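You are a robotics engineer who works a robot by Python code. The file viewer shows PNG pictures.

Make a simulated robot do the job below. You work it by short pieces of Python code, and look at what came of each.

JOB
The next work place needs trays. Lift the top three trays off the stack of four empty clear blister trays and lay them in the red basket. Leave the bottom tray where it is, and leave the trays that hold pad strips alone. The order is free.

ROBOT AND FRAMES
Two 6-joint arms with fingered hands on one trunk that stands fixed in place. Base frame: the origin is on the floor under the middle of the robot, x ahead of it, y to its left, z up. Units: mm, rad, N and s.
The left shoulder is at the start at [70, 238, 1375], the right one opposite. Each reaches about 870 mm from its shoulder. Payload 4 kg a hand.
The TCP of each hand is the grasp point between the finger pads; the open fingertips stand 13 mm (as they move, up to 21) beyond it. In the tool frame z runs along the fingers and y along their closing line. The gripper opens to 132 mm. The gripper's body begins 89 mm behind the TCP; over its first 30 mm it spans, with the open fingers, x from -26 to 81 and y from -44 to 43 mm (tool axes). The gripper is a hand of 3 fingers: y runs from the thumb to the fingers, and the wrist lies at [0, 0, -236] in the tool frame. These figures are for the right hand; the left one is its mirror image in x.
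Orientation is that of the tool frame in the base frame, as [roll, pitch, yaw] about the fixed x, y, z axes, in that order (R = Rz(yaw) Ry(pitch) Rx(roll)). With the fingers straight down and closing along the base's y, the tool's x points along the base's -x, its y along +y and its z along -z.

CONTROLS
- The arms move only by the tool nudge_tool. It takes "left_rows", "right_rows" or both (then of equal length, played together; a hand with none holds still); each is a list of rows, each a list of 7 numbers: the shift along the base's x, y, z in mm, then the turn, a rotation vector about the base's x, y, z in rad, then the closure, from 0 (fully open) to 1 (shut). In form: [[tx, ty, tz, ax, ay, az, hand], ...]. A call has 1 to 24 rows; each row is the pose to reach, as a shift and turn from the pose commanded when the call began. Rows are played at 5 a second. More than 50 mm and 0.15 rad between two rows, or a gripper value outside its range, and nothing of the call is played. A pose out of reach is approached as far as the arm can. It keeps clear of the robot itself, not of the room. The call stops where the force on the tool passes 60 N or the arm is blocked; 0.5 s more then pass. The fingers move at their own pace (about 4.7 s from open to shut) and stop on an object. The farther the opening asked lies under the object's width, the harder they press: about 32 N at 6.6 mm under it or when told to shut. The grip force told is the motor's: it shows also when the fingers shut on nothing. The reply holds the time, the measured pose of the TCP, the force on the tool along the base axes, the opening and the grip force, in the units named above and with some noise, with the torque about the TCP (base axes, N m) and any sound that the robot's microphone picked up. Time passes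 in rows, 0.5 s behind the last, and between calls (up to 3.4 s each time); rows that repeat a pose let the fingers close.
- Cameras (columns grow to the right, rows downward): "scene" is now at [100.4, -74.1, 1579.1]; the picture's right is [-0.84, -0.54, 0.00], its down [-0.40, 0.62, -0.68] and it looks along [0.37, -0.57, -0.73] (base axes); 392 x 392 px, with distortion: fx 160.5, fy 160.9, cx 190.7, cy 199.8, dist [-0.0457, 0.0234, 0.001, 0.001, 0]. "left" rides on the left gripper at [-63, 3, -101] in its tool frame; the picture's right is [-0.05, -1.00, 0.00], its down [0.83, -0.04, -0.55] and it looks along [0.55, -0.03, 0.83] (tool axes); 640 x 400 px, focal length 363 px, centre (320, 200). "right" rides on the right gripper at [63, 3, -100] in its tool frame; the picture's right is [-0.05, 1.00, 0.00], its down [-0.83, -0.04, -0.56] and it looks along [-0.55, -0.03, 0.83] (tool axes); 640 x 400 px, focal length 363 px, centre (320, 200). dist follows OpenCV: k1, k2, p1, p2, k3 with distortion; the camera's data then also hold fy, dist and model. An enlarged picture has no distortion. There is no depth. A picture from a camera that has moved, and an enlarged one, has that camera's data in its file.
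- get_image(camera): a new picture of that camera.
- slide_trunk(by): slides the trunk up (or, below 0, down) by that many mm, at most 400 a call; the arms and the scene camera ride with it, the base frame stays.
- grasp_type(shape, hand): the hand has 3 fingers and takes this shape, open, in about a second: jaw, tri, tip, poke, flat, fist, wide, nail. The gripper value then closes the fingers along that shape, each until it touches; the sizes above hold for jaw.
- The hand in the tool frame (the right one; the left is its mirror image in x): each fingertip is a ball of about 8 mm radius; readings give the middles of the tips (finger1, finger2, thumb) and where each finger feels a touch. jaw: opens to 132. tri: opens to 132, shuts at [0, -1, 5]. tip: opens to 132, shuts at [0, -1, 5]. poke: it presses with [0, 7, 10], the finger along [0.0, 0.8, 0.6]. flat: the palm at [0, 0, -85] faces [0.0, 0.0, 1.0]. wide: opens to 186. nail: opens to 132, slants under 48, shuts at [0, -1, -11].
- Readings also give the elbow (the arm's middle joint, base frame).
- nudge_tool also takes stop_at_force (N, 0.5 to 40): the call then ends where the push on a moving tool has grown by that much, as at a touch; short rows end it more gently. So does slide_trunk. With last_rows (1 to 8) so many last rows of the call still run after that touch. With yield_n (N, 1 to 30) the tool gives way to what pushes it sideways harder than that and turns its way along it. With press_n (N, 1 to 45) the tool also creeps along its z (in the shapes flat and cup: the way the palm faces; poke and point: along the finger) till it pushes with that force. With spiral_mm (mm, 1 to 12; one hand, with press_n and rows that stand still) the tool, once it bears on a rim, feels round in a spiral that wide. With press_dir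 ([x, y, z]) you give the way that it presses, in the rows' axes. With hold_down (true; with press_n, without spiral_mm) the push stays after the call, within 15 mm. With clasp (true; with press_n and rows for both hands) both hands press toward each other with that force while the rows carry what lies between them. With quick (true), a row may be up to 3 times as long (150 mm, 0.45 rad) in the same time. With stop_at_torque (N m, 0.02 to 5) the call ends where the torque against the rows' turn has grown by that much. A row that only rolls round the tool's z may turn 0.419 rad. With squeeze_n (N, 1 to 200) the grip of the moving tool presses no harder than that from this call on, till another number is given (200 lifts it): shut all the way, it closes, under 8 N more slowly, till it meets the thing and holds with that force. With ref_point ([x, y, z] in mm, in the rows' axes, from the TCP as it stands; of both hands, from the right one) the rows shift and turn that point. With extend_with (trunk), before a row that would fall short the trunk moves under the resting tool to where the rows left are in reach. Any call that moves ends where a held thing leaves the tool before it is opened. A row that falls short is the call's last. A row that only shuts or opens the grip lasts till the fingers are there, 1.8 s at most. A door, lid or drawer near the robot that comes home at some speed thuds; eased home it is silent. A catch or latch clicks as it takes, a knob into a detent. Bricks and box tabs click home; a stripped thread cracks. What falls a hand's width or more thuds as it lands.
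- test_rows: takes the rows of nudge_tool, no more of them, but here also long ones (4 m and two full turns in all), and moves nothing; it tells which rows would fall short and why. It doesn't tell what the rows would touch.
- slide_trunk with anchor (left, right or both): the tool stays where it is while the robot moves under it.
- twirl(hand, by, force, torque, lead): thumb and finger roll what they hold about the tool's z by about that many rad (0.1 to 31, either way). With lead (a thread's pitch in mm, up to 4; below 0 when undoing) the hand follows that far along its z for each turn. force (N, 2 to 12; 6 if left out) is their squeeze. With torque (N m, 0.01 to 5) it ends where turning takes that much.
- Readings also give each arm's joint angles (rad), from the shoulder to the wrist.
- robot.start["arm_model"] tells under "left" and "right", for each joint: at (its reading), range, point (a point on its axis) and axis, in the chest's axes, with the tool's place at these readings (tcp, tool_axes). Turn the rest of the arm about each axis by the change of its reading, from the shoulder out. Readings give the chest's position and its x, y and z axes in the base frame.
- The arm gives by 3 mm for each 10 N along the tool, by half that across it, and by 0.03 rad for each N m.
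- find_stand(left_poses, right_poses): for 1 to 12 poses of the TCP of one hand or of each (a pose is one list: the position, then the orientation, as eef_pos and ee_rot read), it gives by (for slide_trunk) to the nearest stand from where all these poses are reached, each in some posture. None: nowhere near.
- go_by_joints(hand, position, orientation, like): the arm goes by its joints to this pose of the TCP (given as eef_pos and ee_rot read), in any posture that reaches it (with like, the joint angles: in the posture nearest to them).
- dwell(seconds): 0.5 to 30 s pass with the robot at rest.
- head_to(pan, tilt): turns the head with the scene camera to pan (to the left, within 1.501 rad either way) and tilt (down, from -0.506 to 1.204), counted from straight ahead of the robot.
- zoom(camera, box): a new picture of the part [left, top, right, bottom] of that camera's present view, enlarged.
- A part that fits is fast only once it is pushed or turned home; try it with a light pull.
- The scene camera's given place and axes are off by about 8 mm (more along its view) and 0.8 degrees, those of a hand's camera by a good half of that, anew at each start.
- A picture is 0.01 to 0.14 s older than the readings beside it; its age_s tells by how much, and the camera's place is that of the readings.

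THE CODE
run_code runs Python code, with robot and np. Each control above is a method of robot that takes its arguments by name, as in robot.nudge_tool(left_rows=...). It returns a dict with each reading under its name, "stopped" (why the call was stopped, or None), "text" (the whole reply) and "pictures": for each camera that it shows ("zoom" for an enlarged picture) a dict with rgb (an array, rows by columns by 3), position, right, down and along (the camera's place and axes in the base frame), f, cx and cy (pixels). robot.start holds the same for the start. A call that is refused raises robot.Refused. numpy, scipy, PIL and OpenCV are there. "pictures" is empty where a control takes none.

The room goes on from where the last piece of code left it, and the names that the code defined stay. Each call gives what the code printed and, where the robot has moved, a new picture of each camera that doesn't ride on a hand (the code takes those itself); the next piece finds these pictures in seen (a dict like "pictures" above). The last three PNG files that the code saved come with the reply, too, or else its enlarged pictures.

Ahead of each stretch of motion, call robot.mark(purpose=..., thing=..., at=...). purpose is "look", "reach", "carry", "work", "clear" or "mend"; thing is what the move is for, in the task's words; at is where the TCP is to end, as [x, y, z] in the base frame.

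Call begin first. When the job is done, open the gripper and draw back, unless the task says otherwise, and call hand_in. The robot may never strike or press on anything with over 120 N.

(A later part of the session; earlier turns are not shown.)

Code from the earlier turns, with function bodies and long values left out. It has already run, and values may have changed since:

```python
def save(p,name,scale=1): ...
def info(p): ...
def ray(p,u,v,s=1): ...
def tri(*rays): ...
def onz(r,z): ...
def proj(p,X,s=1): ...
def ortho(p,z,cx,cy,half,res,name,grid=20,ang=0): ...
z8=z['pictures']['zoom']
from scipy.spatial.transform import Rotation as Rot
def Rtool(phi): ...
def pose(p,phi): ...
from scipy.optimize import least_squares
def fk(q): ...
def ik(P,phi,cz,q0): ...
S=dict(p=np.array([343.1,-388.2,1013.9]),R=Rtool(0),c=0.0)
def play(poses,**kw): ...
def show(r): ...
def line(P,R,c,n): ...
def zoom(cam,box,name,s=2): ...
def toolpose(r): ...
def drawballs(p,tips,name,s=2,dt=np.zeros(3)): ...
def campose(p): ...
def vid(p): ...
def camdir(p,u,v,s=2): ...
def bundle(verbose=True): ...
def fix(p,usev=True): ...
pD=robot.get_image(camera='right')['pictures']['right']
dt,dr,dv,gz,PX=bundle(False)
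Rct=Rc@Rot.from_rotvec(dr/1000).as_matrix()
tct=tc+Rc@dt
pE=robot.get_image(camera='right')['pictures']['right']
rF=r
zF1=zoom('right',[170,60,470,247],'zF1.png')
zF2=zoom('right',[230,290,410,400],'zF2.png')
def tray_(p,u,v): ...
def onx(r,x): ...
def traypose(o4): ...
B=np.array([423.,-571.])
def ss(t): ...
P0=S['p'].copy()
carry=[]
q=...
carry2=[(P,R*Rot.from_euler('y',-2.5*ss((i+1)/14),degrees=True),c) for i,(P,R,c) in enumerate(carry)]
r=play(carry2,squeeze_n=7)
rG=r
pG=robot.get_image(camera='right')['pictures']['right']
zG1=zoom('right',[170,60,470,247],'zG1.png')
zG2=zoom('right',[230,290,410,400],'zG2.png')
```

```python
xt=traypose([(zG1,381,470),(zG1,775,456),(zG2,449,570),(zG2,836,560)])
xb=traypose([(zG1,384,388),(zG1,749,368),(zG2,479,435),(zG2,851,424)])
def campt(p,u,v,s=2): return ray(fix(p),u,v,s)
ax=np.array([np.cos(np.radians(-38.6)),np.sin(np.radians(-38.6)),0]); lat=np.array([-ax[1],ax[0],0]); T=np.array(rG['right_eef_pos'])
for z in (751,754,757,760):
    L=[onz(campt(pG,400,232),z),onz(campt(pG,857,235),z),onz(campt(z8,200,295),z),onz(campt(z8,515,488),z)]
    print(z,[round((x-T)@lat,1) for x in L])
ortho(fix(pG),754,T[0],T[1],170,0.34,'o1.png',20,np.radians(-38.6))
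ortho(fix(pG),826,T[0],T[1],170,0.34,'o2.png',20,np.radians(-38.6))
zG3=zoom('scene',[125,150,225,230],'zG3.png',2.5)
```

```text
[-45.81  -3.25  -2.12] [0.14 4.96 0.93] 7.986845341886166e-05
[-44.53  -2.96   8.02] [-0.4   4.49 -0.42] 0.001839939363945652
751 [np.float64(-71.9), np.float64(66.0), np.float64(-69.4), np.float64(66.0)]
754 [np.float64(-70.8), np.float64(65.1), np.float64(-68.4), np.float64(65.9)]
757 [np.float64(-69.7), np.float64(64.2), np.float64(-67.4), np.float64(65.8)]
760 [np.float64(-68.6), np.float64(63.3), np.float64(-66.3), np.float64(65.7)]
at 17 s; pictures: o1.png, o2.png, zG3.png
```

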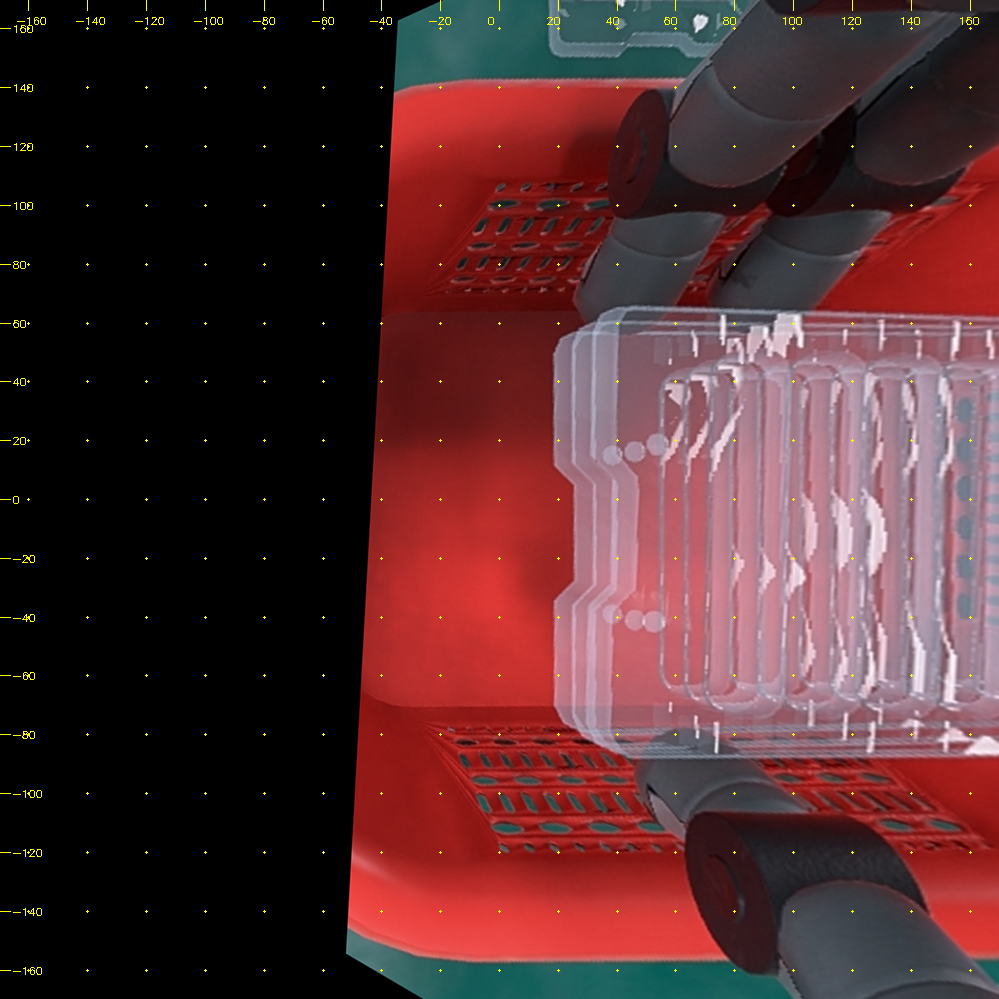

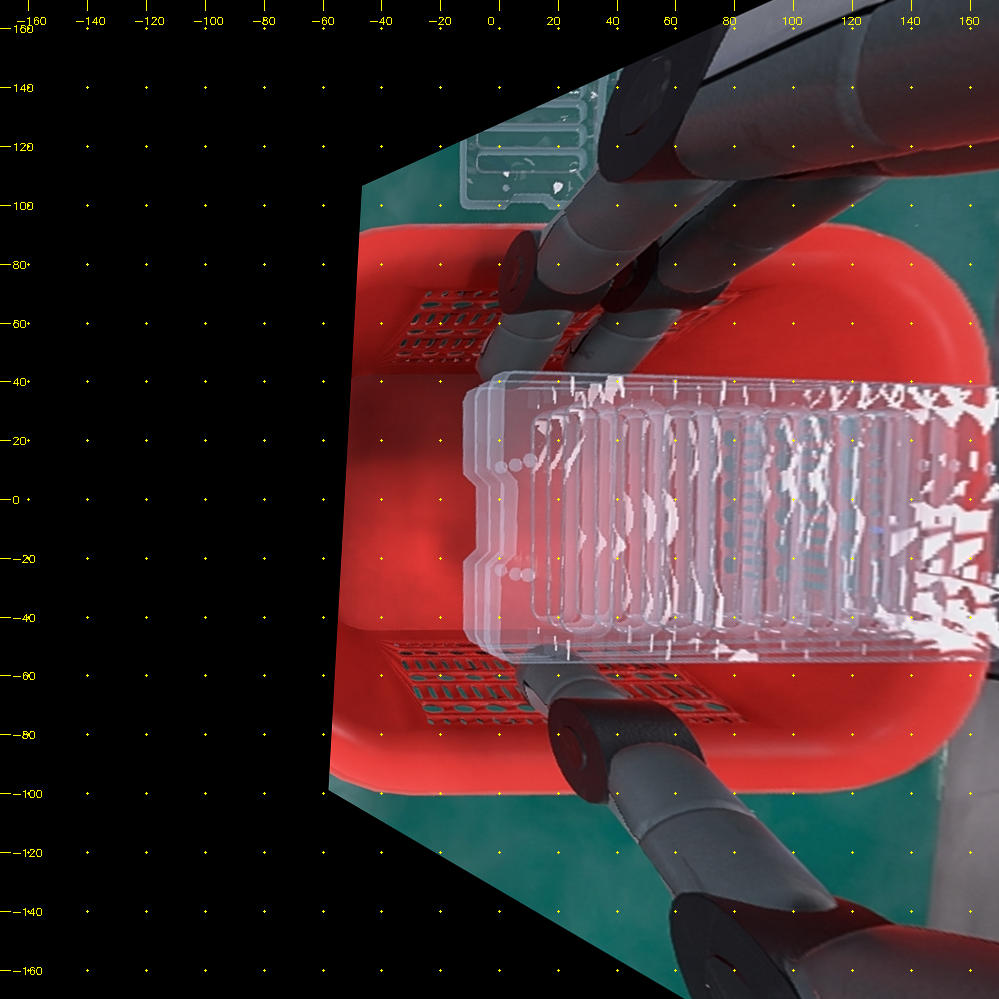

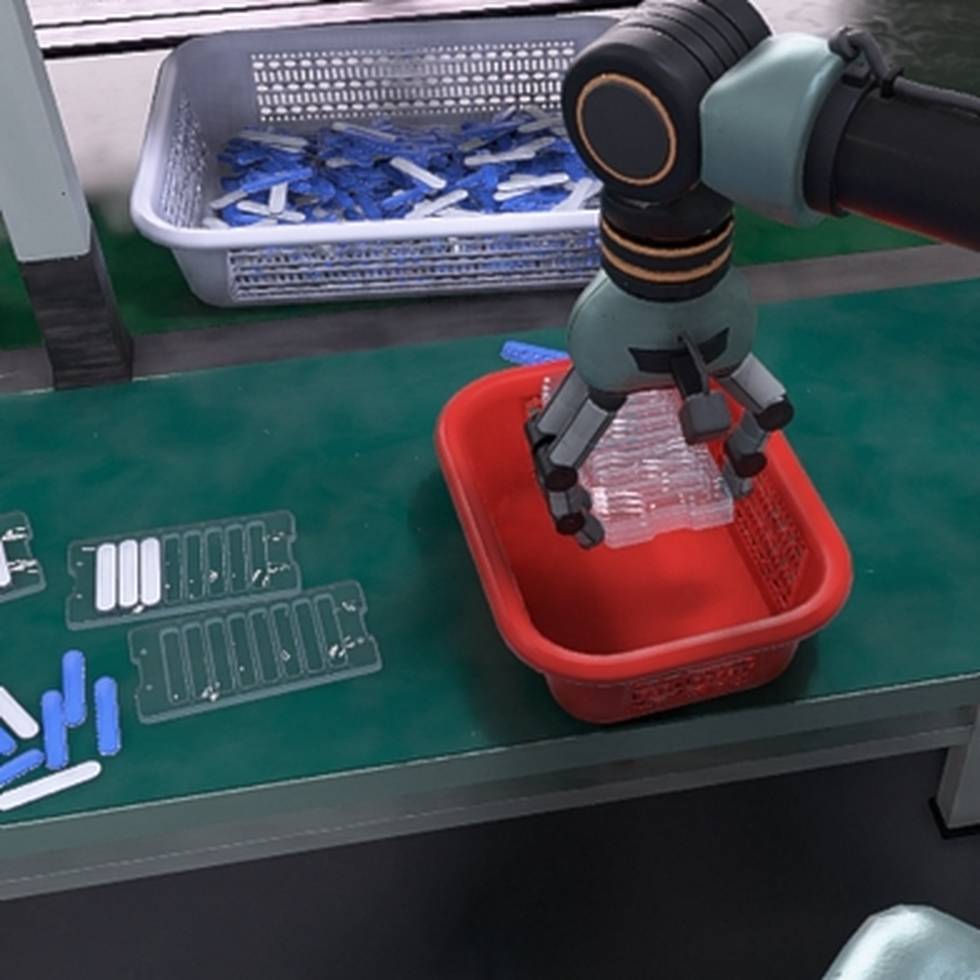

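```python
zs=[852,838,822,806,792,782,776,773,771.5,770.3,769.2,768.2,767.2,766.2,765.2,764.2]
poses=[(np.r_[423,-571,z],Rtool(-38.6)*Rot.from_euler('y',-2.5-2.2*ss((i+1)/5),degrees=True),1.0) for i,z in enumerate(zs)]
r=play(poses,stop_at_force=2.5); rH=r
pH=robot.get_image(camera='right')['pictures']['right']; save(pH,'pH.png',2); print(info(pH))
zH3=zoom('scene',[160,160,220,220],'zH3.png',2.5)
```

```text
stopped: stopped in row 15 (right hand): the force on the tool changed by as much as was asked; the commanded pose now lies on the row's line, as far along as the tool got
time_s: 22.0
right_eef_pos: [424.5, -571.2, 767.3]
right_ee_rot: [-3.141, 0.076, 2.466]
right_force: [0.5, 0.1, 0.7]
right_ft_torque: [0.05, -0.02, -0.01]
right_gripper_width: 66.3
right_finger_force: 7.2
right_shape: jaw
right_fingertips: [[12.8, 39.8, 4.8], [-12.0, 39.3, 5.0], [0.5, -45.1, 4.0]]
right_touch: [[12.8, 35.0, 6.8], [-10.6, 33.6, 5.4], [0.4, -37.8, 4.9]]
right_joint angles: [-0.017, 1.018, 0.0, 1.482, 0.976, -1.442, -0.965]
right_elbow: [93.8, -511.0, 1042.3]
right joints allow a turn about the tool's z of: [3.84, -1.92]
trunk travel left (down, up): [-656.0, 284.0]
chest position: [2.8, -0.8, 1210.0]
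chest axes: [[1.0, 0.0, -0.0022], [0.0, 1.0, 0.0009], [0.0022, -0.0009, 1.0]]
head pan, tilt: [-0.995, 0.824]
stopped in row 15 (right hand): the force on the tool changed by as much as was asked; the commanded pose now lies on the row's line, as far along as the tool got
{'position': [370.5, -524.9, 864.3], 'right': [0.665, 0.747, 0.004], 'down': [0.587, -0.526, 0.616], 'along': [0.462, -0.408, -0.788], 'f': 363.1, 'cx': 320.0, 'cy': 200.0, 'age_s': 0.028, 'rgb': (400, 640, 3)}
at 22 s; pictures: scene, pH.png, zH3.png
```

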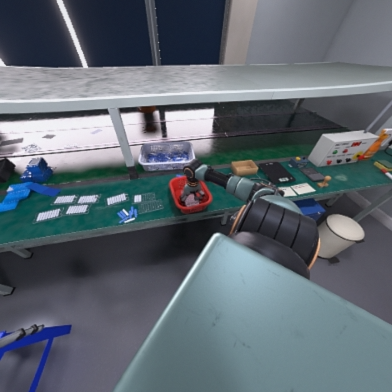

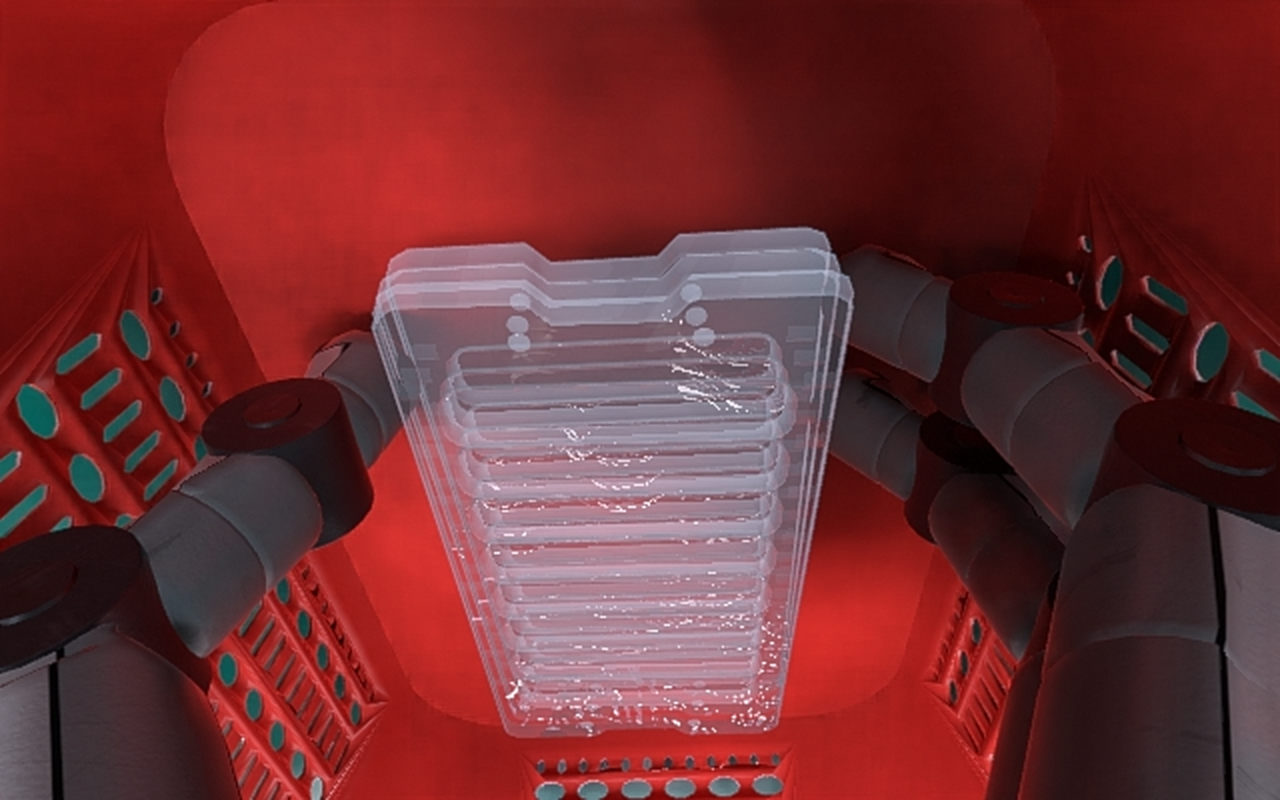

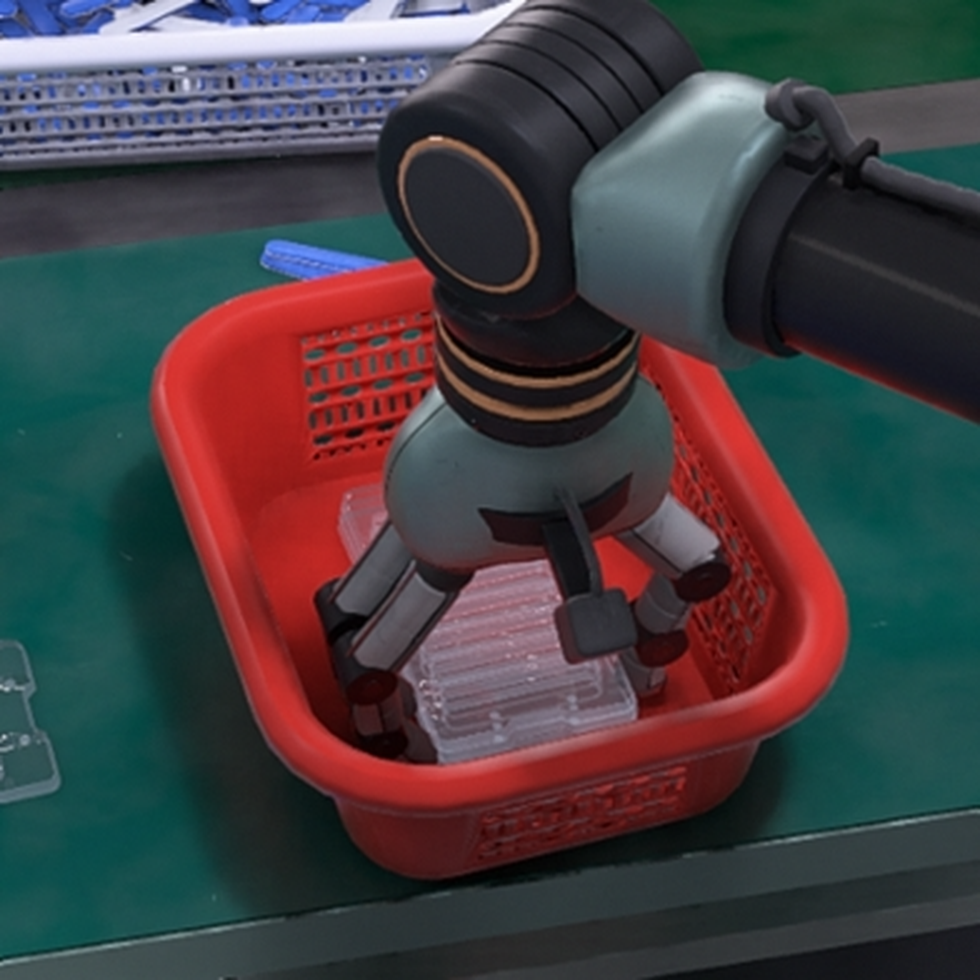

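```python
robot.mark(purpose='clear',thing='three empty blister trays in the red basket',at=[415,-560,900])
r=play([(S['p'],S['R'],0.37)]); rI=r
pI=robot.get_image(camera='right')['pictures']['right']; save(pI,'pI.png',2)
```

```text
stopped: None
time_s: 23.5
right_eef_pos: [424.3, -571.3, 767.4]
right_ee_rot: [-3.141, 0.076, 2.466]
right_force: [-0.1, -1.0, 2.2]
right_mean force: [-0.1, -0.19, 1.16]
right_ft_torque: [0.05, -0.03, -0.01]
right_gripper_width: 85.8
right_finger_force: 0.0
right_shape: jaw
right_fingertips: [[11.7, 54.5, 5.7], [-12.1, 49.3, 4.3], [0.1, -50.7, 4.0]]
right_touch: [[15.9, 56.7, 13.8], -, -]
right_joint angles: [-0.019, 1.018, 0.0, 1.484, 0.976, -1.442, -0.965]
right_elbow: [93.8, -511.0, 1042.3]
right joints allow a turn about the tool's z of: [3.84, -1.92]
trunk travel left (down, up): [-656.0, 284.0]
chest position: [2.7, -0.8, 1210.1]
chest axes: [[1.0, 0.0, -0.0021], [0.0, 1.0, 0.001], [0.0021, -0.001, 1.0]]
head pan, tilt: [-0.995, 0.824]
at 24 s; pictures: scene, pI.png
```

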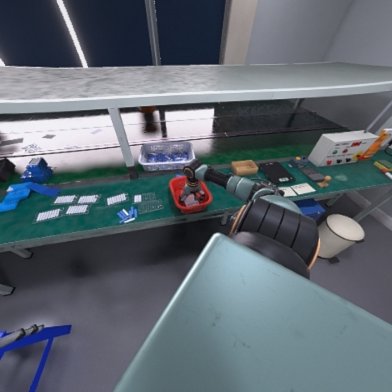

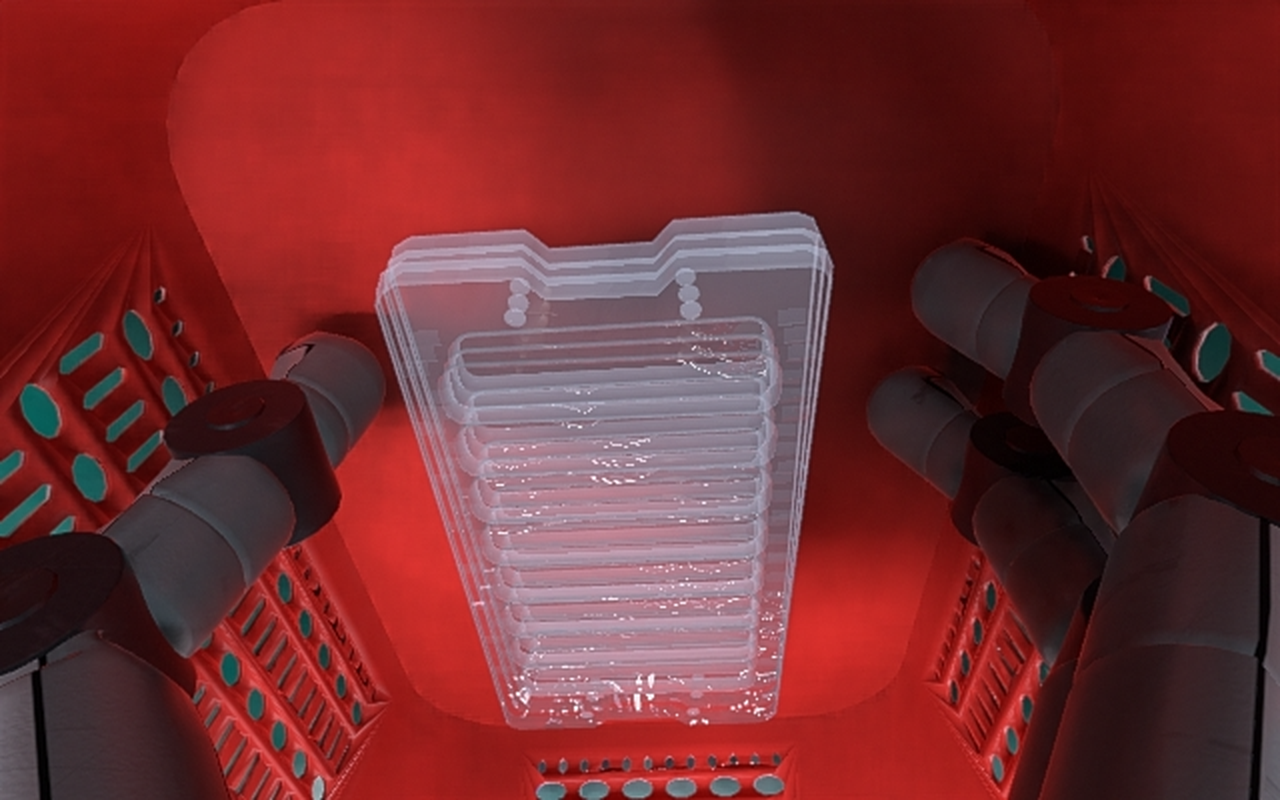

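```python
P0=S['p'].copy();R0=S['R']
zs=[773,788,811,837,861,881,896,907,913,915]
cs=[.37,.37,.37,.37,.37,.25,.12,0,0,0]
poses=[(np.r_[P0[:2]+ss((i-3)/6)*np.array([-9,10]),z],R0,c) for i,(z,c) in enumerate(zip(zs,cs))]
t=robot.test_rows(right_rows=[list(map(float,np.r_[P-S['p'],0,0,0,c])) for P,R,c in poses])['text'];print(t)
if 'every row' in t:
    robot.mark(purpose='clear',thing='three empty blister trays in the red basket',at=poses[-1][0].tolist())
    r=play(poses)
    pJ=robot.get_image(camera='right')['pictures']['right']; save(pJ,'pJ.png',2)
    zJ1=zoom('right',[210,0,430,200],'zJ1.png')
    zJ3=zoom('scene',[100,150,225,240],'zJ3.png',2.5)
```

```text
right hand would fall short: row 7, 8, 9, 10 (row 7: the arm can't take that pose from this posture; short by 11.0 mm and 0.0 rad; the last pose is in reach with the trunk moved by 50.0 mm; with extend_with the robot looks for a place from which the rows are in reach)
right fingertips at the last pose, as now bent (base frame): [[439.0, -511.0, 910.0], [455.0, -530.0, 911.0], [383.0, -601.0, 911.0]]
at 24 s; pictures: scene
```

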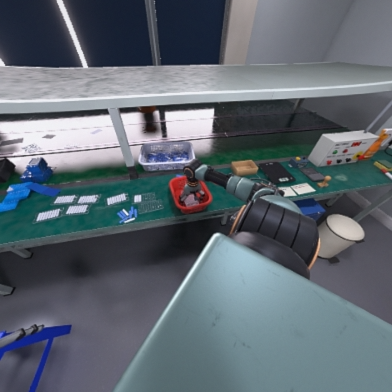

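```python
for dxy in ([5,25],[20,40],[35,55]):
    poses=[(np.r_[P0[:2]+ss((i-3)/6)*np.array(dxy),z],R0*Rot.from_euler('y',4.4*ss(i/6),degrees=True),c) for i,(z,c) in enumerate(zip(zs,cs))]
    t=robot.test_rows(right_rows=[list(map(float,np.r_[P-S['p'],(R*S['R'].inv()).as_rotvec(),c])) for P,R,c in poses])['text'];print(dxy,t)
    if 'every row' in t: break
if 'every row' in t:
    robot.mark(purpose='clear',thing='three empty blister trays in the red basket',at=poses[-1][0].tolist())
    r=play(poses)
    pJ=robot.get_image(camera='right')['pictures']['right']; save(pJ,'pJ.png',2)
    zJ1=zoom('right',[170,0,400,220],'zJ1.png')
    zJ3=zoom('scene',[100,150,225,240],'zJ3.png',2.5)
```

```text
[5, 25] every row is in reach
right fingertips at the last pose, as now bent (base frame): [[453.0, -496.0, 910.0], [468.0, -515.0, 911.0], [396.0, -585.0, 911.0]]
stopped: None
time_s: 25.9
right_eef_pos: [428.4, -546.0, 915.5]
right_ee_rot: [3.138, 0.002, 2.465]
right_force: [-0.3, 0.0, -0.1]
right_ft_torque: [-0.01, -0.01, -0.01]
right_gripper_width: 132.0
right_finger_force: 0.1
right_shape: jaw
right_fingertips: [[11.7, 74.5, 5.9], [-11.9, 73.9, 5.3], [-0.7, -76.1, 4.7]]
right_joint angles: [0.119, 1.258, 0.0, 1.658, 1.269, -1.71, -0.812]
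right_elbow: [112.2, -540.5, 1116.1]
right joints allow a turn about the tool's z of: [3.665, -2.094]
trunk travel left (down, up): [-656.0, 284.0]
chest position: [3.0, -1.1, 1210.0]
chest axes: [[1.0, 0.0, -0.0023], [0.0, 1.0, 0.0012], [0.0023, -0.0012, 1.0]]
head pan, tilt: [-0.995, 0.824]
at 26 s; pictures: scene, pJ.png, zJ1.png, zJ3.png
```

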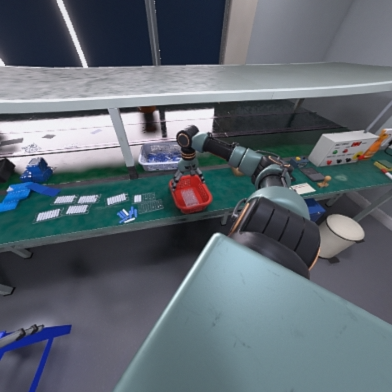

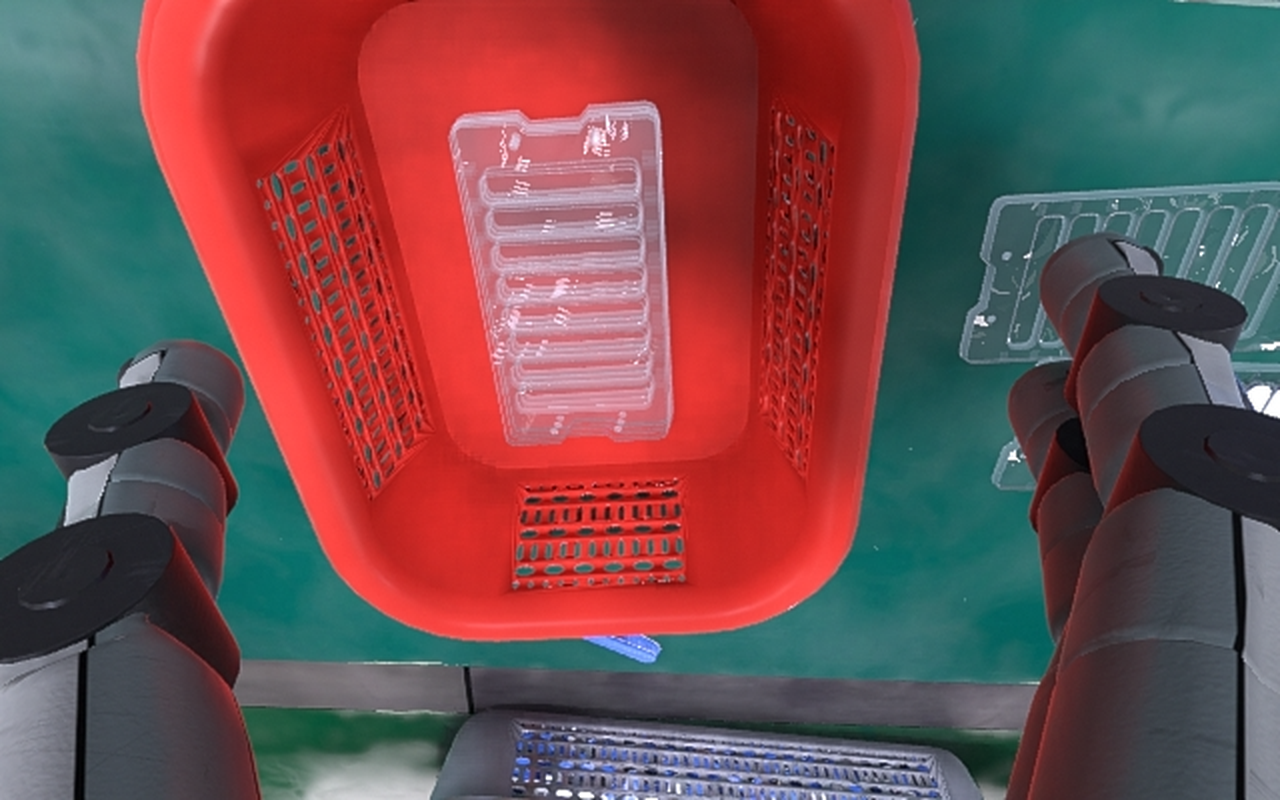

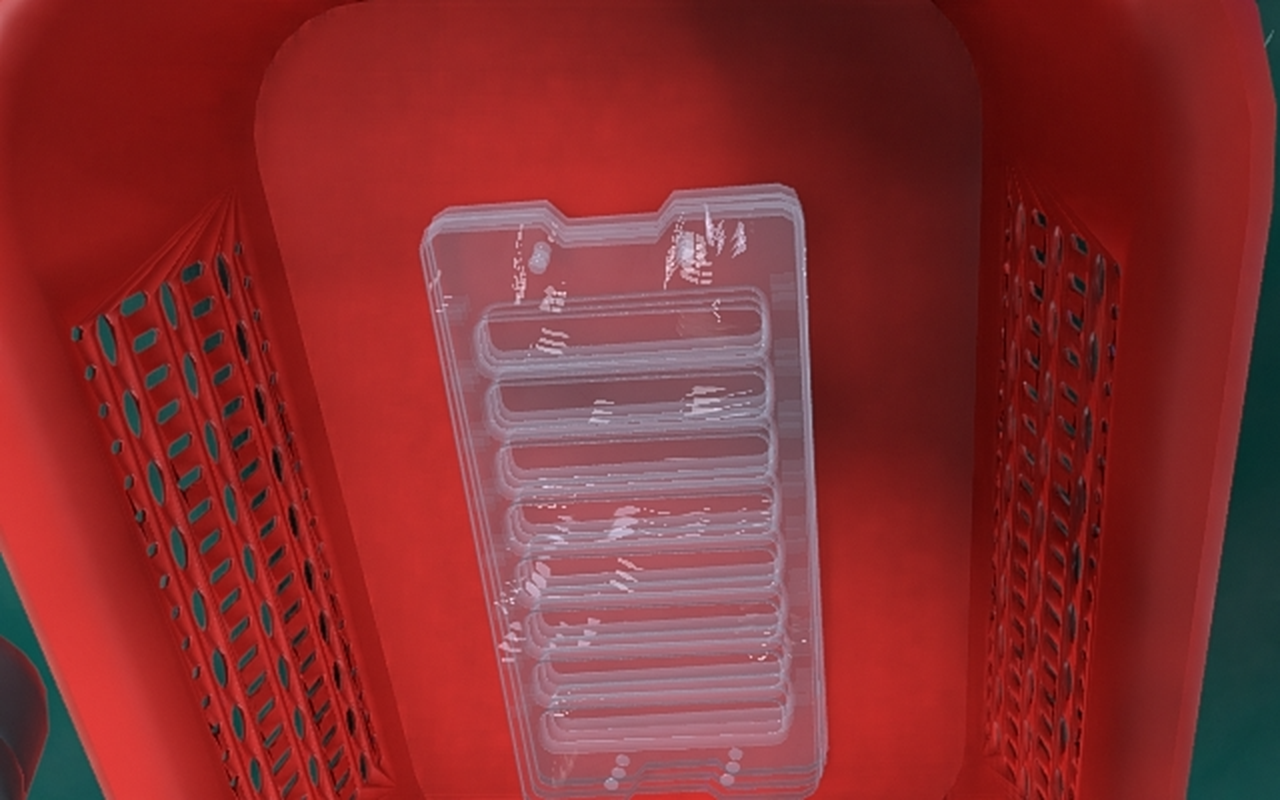

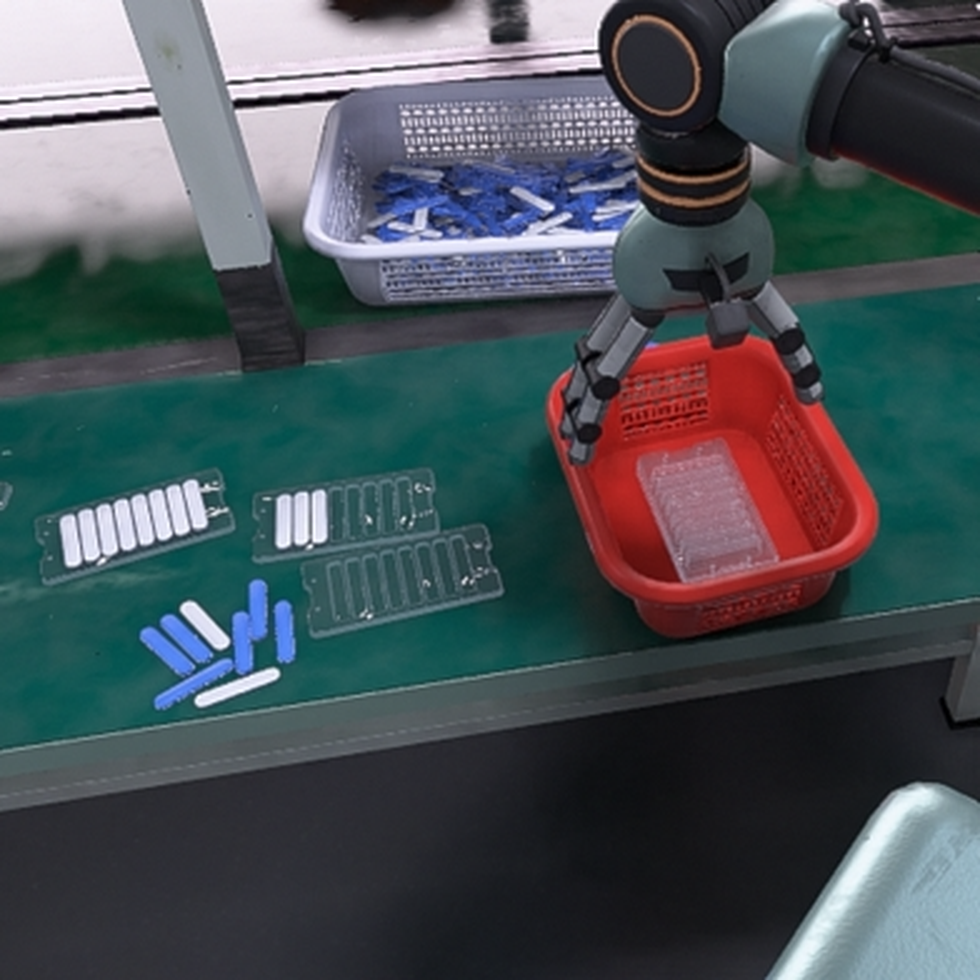

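Request:
hand_in()

```text
Handed in.
```

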